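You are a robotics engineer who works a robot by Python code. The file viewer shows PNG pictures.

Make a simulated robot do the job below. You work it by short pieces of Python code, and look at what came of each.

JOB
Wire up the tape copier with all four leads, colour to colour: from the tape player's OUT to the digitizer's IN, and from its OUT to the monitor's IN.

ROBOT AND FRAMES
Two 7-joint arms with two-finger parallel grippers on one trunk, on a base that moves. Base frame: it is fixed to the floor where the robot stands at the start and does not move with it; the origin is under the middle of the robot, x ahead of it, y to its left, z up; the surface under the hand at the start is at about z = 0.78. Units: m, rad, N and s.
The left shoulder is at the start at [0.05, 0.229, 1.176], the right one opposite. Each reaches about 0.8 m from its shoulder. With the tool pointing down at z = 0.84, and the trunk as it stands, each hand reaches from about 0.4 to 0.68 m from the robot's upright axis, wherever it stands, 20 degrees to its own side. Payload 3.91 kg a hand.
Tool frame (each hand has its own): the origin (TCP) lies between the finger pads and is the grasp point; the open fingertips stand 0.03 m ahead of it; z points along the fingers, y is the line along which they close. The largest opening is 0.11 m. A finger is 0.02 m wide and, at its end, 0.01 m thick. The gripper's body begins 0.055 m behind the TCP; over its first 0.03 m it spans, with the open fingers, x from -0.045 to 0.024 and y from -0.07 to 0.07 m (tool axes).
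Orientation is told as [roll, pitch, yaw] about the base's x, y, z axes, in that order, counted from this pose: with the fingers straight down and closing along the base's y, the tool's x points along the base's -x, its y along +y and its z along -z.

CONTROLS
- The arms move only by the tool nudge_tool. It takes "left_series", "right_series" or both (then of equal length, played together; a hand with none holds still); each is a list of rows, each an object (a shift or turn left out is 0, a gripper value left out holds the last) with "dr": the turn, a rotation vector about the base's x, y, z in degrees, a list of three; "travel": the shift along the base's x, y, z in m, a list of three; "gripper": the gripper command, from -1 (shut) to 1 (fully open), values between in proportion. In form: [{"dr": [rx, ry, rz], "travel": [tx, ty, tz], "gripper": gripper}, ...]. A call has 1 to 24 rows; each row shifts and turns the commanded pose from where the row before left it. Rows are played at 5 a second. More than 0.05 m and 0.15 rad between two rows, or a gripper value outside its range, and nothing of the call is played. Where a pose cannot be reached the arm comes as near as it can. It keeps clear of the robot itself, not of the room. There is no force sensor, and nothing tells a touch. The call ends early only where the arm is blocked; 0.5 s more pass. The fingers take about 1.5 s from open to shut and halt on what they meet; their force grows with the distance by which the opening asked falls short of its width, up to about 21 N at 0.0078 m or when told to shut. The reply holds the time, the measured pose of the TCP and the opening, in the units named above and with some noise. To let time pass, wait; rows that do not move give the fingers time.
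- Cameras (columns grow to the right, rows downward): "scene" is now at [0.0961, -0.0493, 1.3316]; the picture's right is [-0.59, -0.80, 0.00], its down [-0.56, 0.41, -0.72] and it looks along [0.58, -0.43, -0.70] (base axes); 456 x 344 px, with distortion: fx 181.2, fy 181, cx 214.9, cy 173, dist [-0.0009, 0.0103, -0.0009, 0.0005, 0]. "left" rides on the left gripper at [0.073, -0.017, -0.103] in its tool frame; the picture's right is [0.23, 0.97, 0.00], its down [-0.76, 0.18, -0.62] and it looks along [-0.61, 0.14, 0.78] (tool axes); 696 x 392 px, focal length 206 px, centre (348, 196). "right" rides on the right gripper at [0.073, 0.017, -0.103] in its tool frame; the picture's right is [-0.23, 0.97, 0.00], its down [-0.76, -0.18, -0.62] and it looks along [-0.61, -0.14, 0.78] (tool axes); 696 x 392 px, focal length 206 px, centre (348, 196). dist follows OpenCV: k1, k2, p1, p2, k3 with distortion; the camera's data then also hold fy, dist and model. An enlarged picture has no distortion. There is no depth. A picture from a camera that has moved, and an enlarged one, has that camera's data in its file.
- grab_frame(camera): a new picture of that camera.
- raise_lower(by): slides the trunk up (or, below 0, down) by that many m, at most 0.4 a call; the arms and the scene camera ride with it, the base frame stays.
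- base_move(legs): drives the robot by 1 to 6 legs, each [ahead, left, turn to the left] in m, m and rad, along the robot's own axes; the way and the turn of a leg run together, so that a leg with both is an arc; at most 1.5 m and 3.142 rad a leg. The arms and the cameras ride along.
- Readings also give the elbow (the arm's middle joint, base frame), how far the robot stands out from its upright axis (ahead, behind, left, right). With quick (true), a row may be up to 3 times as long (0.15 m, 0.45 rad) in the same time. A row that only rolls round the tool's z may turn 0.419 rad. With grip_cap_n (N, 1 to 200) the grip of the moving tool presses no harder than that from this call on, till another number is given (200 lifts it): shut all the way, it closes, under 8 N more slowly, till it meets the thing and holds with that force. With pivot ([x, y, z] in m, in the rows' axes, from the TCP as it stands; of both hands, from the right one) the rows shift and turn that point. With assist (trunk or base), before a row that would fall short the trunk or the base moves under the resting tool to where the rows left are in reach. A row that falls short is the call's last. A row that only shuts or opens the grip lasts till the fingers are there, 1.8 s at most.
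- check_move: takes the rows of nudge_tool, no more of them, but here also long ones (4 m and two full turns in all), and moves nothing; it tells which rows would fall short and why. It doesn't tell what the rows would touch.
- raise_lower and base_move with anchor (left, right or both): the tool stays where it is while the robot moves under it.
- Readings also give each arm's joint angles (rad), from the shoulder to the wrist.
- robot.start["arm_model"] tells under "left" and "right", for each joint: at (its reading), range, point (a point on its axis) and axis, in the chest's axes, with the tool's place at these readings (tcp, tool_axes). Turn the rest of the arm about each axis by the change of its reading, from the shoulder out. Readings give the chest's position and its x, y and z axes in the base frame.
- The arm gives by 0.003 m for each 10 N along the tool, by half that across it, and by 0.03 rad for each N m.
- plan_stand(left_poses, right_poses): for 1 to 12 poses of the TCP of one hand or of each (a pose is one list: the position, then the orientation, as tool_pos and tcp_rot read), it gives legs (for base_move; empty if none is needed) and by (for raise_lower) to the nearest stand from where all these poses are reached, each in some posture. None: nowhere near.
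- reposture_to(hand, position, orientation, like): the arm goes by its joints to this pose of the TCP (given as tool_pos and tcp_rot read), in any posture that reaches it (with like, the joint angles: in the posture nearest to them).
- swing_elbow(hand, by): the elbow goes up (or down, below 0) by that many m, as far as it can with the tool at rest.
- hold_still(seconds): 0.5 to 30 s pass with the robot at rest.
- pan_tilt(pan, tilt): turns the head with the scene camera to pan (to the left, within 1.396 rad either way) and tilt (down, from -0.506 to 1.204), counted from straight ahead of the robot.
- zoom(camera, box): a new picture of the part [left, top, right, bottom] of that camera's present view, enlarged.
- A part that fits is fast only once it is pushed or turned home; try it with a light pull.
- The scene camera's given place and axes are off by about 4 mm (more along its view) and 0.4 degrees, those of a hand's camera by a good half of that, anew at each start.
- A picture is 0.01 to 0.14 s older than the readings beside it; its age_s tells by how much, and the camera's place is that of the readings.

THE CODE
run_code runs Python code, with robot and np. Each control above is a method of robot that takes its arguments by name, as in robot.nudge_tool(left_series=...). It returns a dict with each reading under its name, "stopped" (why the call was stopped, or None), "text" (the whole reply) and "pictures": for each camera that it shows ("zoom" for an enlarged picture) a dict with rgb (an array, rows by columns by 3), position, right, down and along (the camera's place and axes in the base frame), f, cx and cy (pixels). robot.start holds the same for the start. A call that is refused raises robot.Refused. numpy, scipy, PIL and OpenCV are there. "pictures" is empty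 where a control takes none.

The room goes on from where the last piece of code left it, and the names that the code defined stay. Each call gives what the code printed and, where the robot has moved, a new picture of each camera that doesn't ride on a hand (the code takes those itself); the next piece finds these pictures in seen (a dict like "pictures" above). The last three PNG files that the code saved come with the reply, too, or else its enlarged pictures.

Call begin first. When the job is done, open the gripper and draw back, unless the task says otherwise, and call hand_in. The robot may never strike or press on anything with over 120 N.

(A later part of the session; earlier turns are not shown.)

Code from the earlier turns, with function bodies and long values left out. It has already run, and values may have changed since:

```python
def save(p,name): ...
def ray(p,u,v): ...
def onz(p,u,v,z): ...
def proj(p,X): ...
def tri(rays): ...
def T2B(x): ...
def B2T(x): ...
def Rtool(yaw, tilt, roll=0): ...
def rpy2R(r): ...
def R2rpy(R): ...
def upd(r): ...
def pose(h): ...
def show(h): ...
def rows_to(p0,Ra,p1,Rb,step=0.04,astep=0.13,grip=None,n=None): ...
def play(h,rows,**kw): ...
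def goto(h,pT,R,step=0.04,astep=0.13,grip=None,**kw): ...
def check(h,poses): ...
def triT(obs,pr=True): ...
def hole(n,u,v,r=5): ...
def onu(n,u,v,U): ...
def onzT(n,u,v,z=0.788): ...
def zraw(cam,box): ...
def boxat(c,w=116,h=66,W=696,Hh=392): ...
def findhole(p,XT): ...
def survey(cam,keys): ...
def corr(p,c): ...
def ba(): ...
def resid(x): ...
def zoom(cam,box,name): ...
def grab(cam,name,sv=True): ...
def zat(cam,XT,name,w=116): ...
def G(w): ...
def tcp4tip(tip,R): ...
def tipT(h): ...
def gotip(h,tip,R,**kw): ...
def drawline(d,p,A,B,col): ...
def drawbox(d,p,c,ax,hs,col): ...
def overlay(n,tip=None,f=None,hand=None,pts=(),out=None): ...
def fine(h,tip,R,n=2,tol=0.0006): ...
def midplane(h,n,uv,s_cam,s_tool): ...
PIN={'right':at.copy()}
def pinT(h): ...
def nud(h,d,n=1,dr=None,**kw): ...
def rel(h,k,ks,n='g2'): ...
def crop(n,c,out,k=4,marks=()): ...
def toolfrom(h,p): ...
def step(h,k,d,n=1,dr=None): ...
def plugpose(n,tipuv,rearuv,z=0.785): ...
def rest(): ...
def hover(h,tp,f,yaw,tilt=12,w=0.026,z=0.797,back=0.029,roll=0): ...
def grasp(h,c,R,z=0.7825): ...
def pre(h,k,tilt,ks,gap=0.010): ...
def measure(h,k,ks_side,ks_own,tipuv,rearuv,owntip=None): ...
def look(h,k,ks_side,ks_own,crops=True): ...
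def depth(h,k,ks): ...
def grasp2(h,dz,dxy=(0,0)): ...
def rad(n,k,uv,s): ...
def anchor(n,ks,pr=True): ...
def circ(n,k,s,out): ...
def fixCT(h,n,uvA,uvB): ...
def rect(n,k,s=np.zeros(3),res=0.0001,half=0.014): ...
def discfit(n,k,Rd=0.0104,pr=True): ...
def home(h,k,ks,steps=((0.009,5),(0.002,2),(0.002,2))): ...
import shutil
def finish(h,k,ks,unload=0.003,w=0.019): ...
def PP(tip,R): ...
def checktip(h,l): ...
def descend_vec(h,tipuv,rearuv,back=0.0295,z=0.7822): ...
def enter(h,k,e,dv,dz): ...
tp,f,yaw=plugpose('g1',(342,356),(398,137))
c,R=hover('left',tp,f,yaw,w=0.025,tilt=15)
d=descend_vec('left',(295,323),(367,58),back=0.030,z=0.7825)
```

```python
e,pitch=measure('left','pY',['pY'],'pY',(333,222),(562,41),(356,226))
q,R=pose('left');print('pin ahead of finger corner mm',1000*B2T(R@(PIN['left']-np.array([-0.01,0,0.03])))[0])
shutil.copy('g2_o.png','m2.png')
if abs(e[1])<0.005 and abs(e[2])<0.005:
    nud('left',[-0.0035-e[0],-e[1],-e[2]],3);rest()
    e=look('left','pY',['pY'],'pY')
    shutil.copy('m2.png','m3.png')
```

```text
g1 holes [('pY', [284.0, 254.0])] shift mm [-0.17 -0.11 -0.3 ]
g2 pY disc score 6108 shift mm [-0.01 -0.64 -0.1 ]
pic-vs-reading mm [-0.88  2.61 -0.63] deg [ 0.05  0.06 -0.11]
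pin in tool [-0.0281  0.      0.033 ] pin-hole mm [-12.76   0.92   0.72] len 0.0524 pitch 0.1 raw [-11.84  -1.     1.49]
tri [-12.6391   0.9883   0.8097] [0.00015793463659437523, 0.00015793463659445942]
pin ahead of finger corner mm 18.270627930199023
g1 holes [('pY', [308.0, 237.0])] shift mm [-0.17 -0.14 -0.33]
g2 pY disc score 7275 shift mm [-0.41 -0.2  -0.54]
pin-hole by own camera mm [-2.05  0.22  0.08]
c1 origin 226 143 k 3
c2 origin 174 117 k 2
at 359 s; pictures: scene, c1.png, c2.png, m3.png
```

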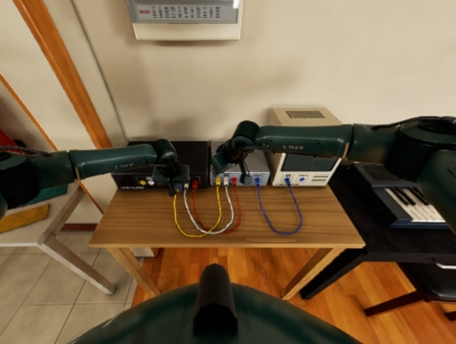

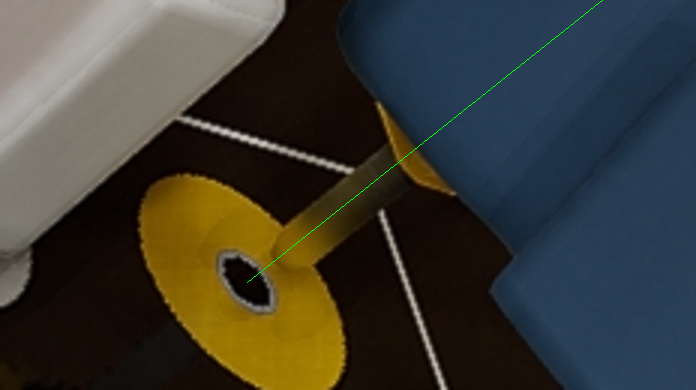

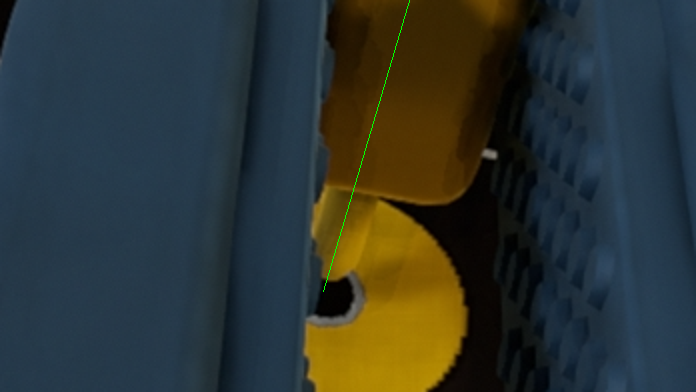

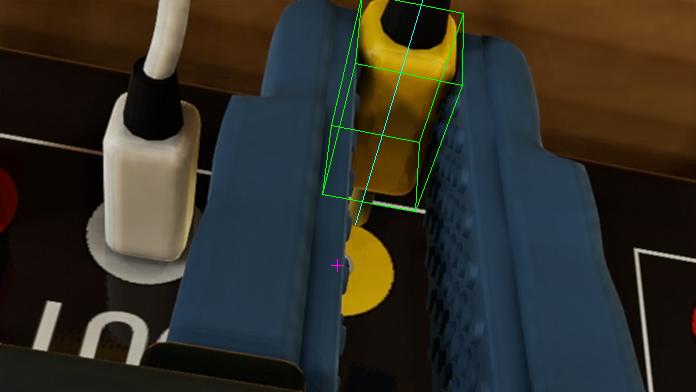

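```python
e=enter('left','pY',e,0.0,-0.0002)
```

```text
g1 holes [] shift mm [0. 0. 0.]
g2 pY disc score 5039 shift mm [0.03 0.45 0.11]
pin-hole by own camera mm [3.21 0.25 0.03]
c1 origin 226 141 k 3
c2 origin 170 109 k 2
at 360 s; pictures: scene, g3.png, c1.png, c2.png
```

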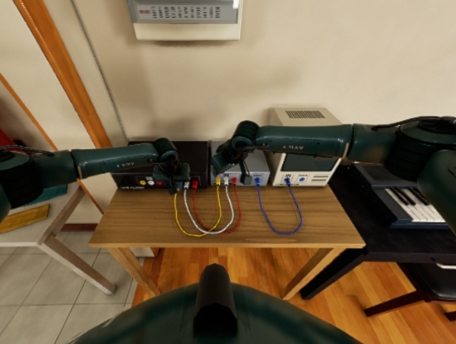

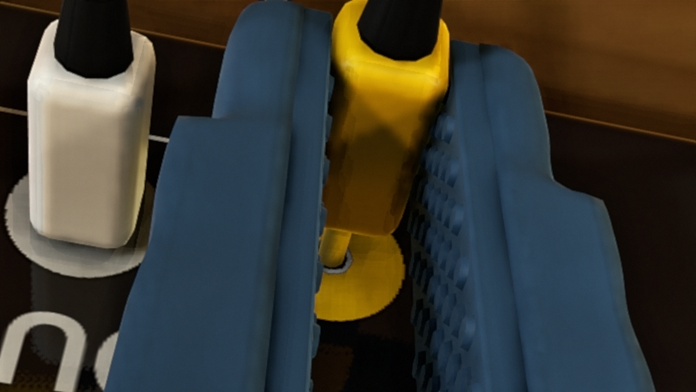

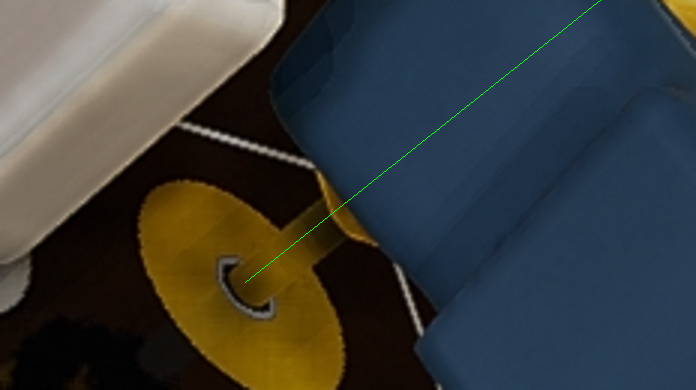

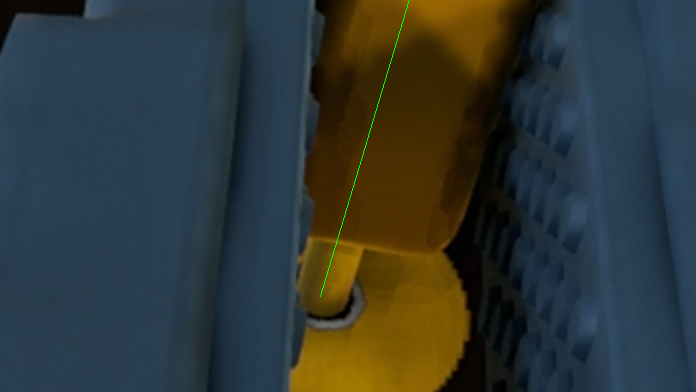

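```python
home('left','pY','pY',((0.009,5),(0.002,2),(0.002,2),(0.001,2),(0.0008,2)))
```

```text
depth: anchored [8.4 0.4 0.3] at level 8.8 raw [ 8.7 -1.6 -0.2]
depth: anchored [9.3 0.5 0.3] at level 9.7 raw [ 9.4 -0.9 -0.1]
depth: anchored [12.5  0.9  0.3] at level 12.8 raw [13.1 -0.4  1.1]
depth: anchored [13.3  1.   0.3] at level 13.6 raw [14.  -0.6  0.4]
depth: anchored [13.7  0.2  0.8] at level 14.6 raw [15.9 -1.2  0.7]
at 367 s; pictures: scene, g2.png, g3.png, g1.png
```

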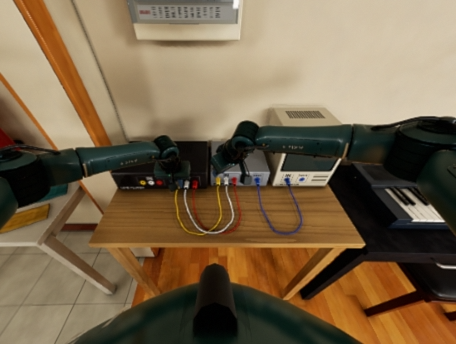

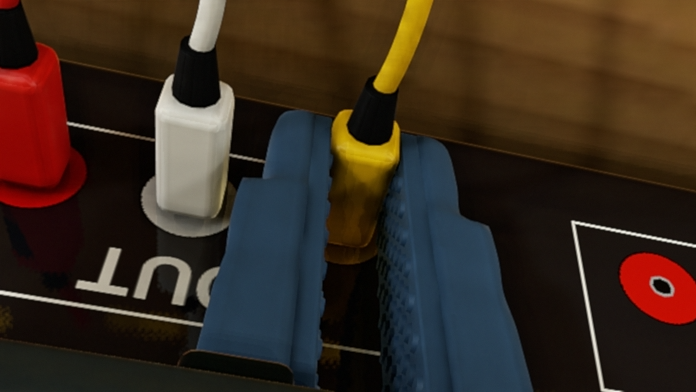

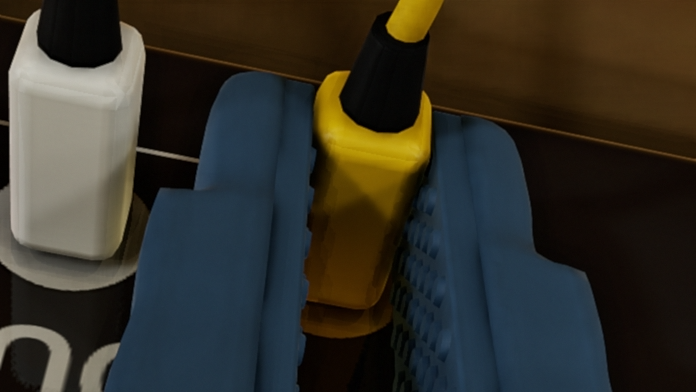

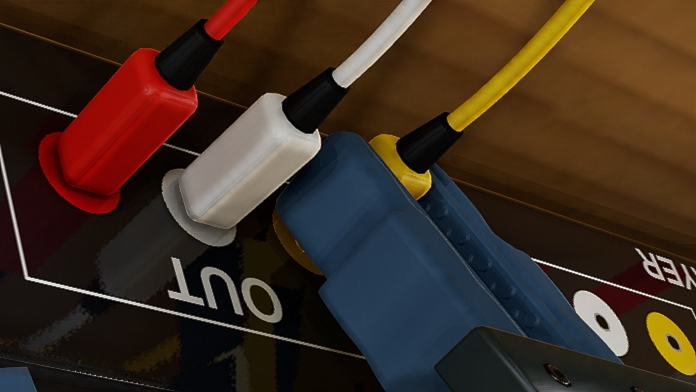

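```python
home('left','pY','pY',((0.001,2),))
finish('left','pY','pY',unload=0.0035,w=0.019)
```

```text
depth: anchored [13.5  1.   0.6] at level 14.1 raw [16.  -1.1  0.7]
depth: anchored [13.9  1.1  0.4] at level 14.3 raw [16.  -1.2  0.7]
depth: anchored [14.3  1.1 -0. ] at level 14.3 raw [16.  -1.   0.8]
released [16.1 -1.   0.8] 0.0189
at 374 s; pictures: scene, g3.png, g1.png, g2.png
```

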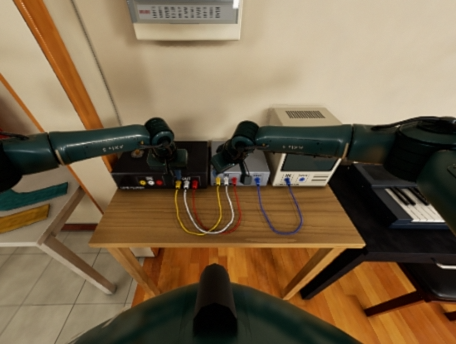

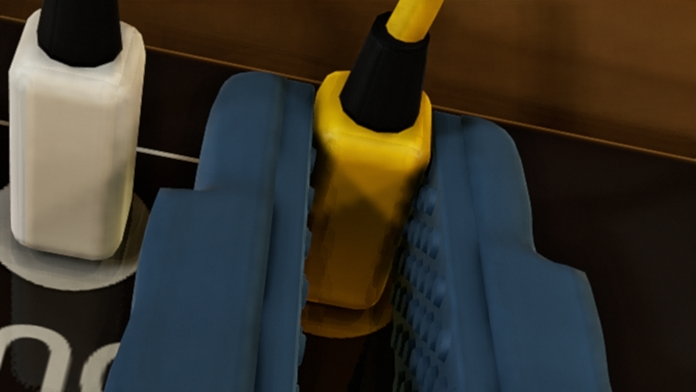

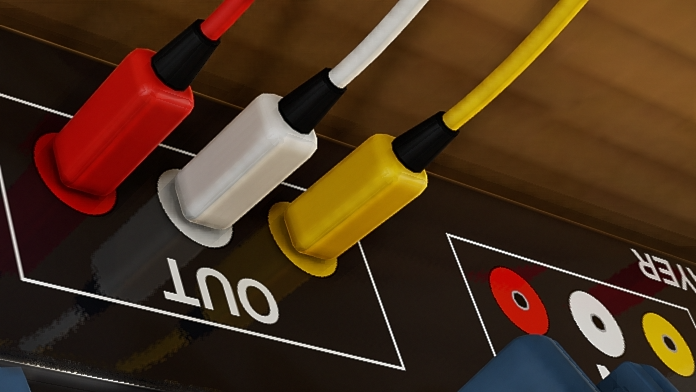

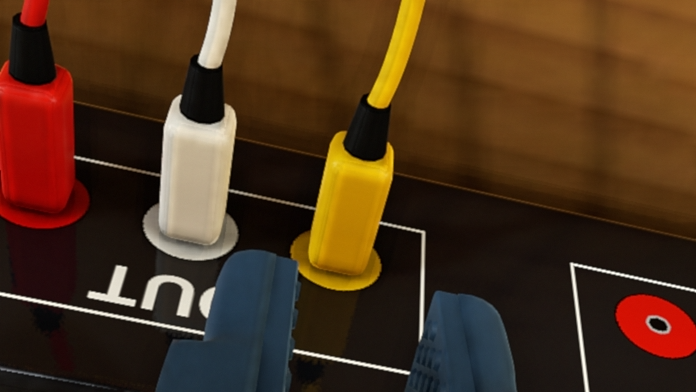

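```python
gotip('left',[0.48,0.0,1.0],Rtool(0,10),grip=1)
R=Rtool(0,-3)
checktip('right',[([0.665,-0.32,0.915],R),([0.66,-0.22,0.915],R)])
gotip('right',[0.665,-0.33,0.915],R);rest()
zat('right',[0.665,-0.317,0.823],'f1',170)
gotip('right',[0.645,-0.20,0.915],R);rest()
zat('right',[0.647,-0.162,0.823],'f2',170)
gotip('right',[0.61,-0.50,0.915],Rtool(0,5));rest()
zat('right',[0.665,-0.50,0.823],'f3',230)
```

```text
left T pos [0.4758 0.0001 1.0308] roll -0.5 tilt 10.1 yaw -0.1 w 0.11 j [1.679, 1.154, -1.553, 2.101, -1.613, 1.538, -2.197] stopped None
right hand would fall short: row 2 (row 2: the arm is stretched; short by 0.045 m and 0.0 rad; no clear posture reaches the last pose from here; it does with the base 0.1 m ahead and 0.0 to the left; it does with the tool turned by [0.262, -0.454, -0.017] rad about the base axes; with assist the robot looks for a place from which the rows are in reach)
right T pos [ 0.6681 -0.3294  0.9452] roll 0.1 tilt -2.9 yaw -0.1 w 0.0221 j [1.545, 0.014, -1.723, 0.625, -1.433, 1.501, -2.532] stopped None
right T pos [ 0.6495 -0.2368  0.9431] roll -0.2 tilt -3.0 yaw -0.1 w 0.0221 j [1.497, -0.401, -1.679, 0.091, -1.475, 1.545, -2.644] stopped None
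right T pos [ 0.6052 -0.4962  0.9469] roll -0.1 tilt 5.1 yaw -0.0 w 0.0221 j [1.581, 0.707, -1.726, 1.468, -1.611, 1.361, -2.368] stopped None
at 383 s; pictures: scene, f1.png, f2.png, f3.png
```

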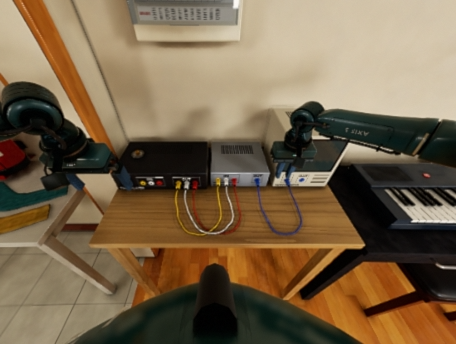

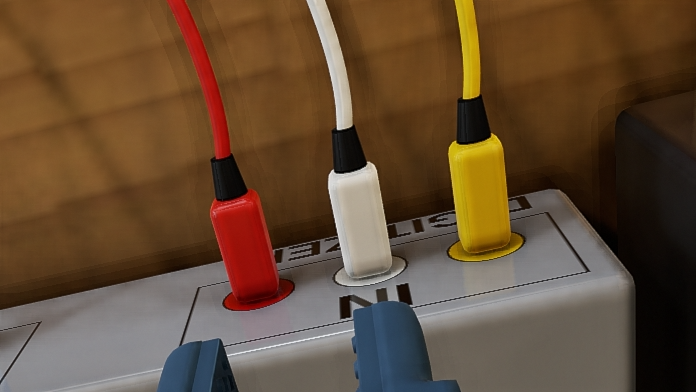

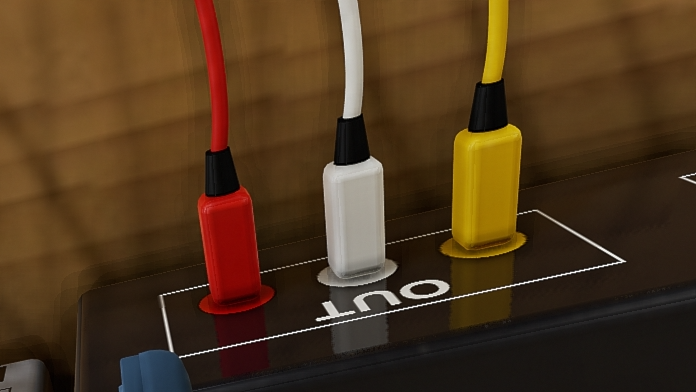

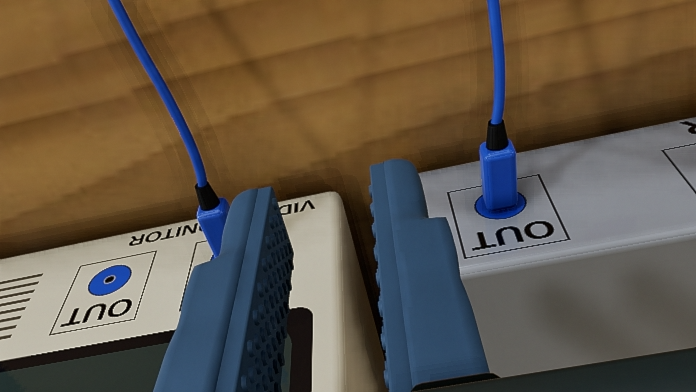

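```python
gotip('right',[0.56,-0.53,0.95],Rtool(0,20));rest()
zat('right',[0.665,-0.5586,0.823],'f3',150)
gotip('right',[0.42,-0.60,1.04],Rtool(0,8),grip=1)
gotip('left',[0.42,0.03,1.04],Rtool(0,8),grip=1)
upd(robot.hold_still(seconds=3));show('left');show('right')
zoom('scene',[95,100,375,260],'f1');zoom('scene',[155,160,315,250],'f2')
```

```text
right T pos [ 0.5513 -0.5314  0.9794] roll 0.1 tilt 20.1 yaw 0.2 w 0.0221 j [1.642, 1.03, -1.731, 1.941, -1.862, 1.255, -2.169] stopped None
right T pos [ 0.4194 -0.601   1.0671] roll 0.2 tilt 8.4 yaw -0.0 w 0.1099 j [1.831, 1.419, -1.567, 2.222, -1.485, 1.651, -2.332] stopped None
left T pos [0.4146 0.0289 1.0703] roll 0.1 tilt 8.1 yaw -0.1 w 0.11 j [1.754, 1.339, -1.475, 2.26, -1.478, 1.67, -2.218] stopped None
left T pos [0.4129 0.0299 1.0698] roll 0.1 tilt 8.0 yaw -0.1 w 0.11 j [1.754, 1.337, -1.475, 2.26, -1.475, 1.672, -2.217] stopped None
right T pos [ 0.4194 -0.6011  1.067 ] roll 0.2 tilt 8.4 yaw 0.0 w 0.1099 j [1.829, 1.417, -1.567, 2.222, -1.484, 1.651, -2.33] stopped None
at 390 s; pictures: scene, f3.png, f1.png, f2.png
```

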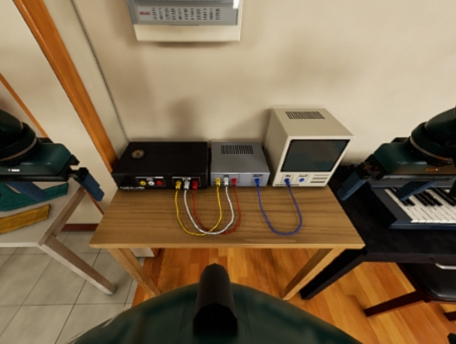

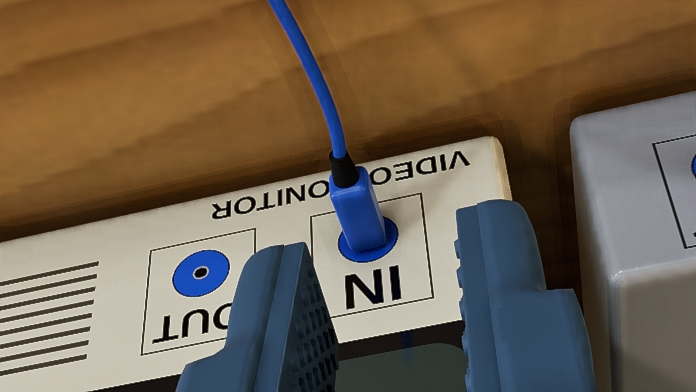

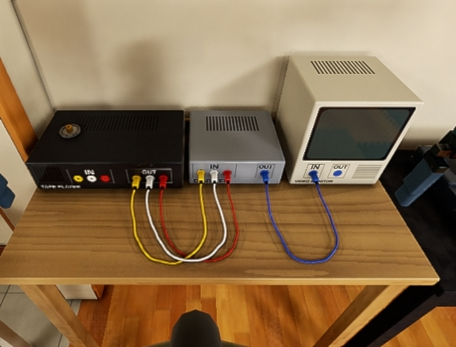

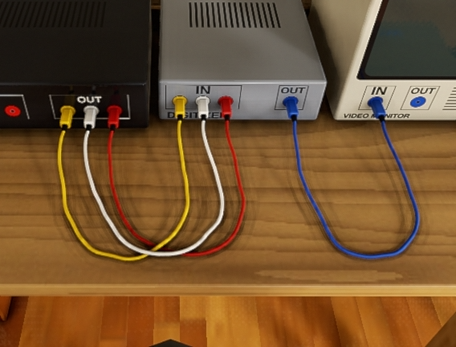

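Request:
hand_in()

```text
Handed in.
```

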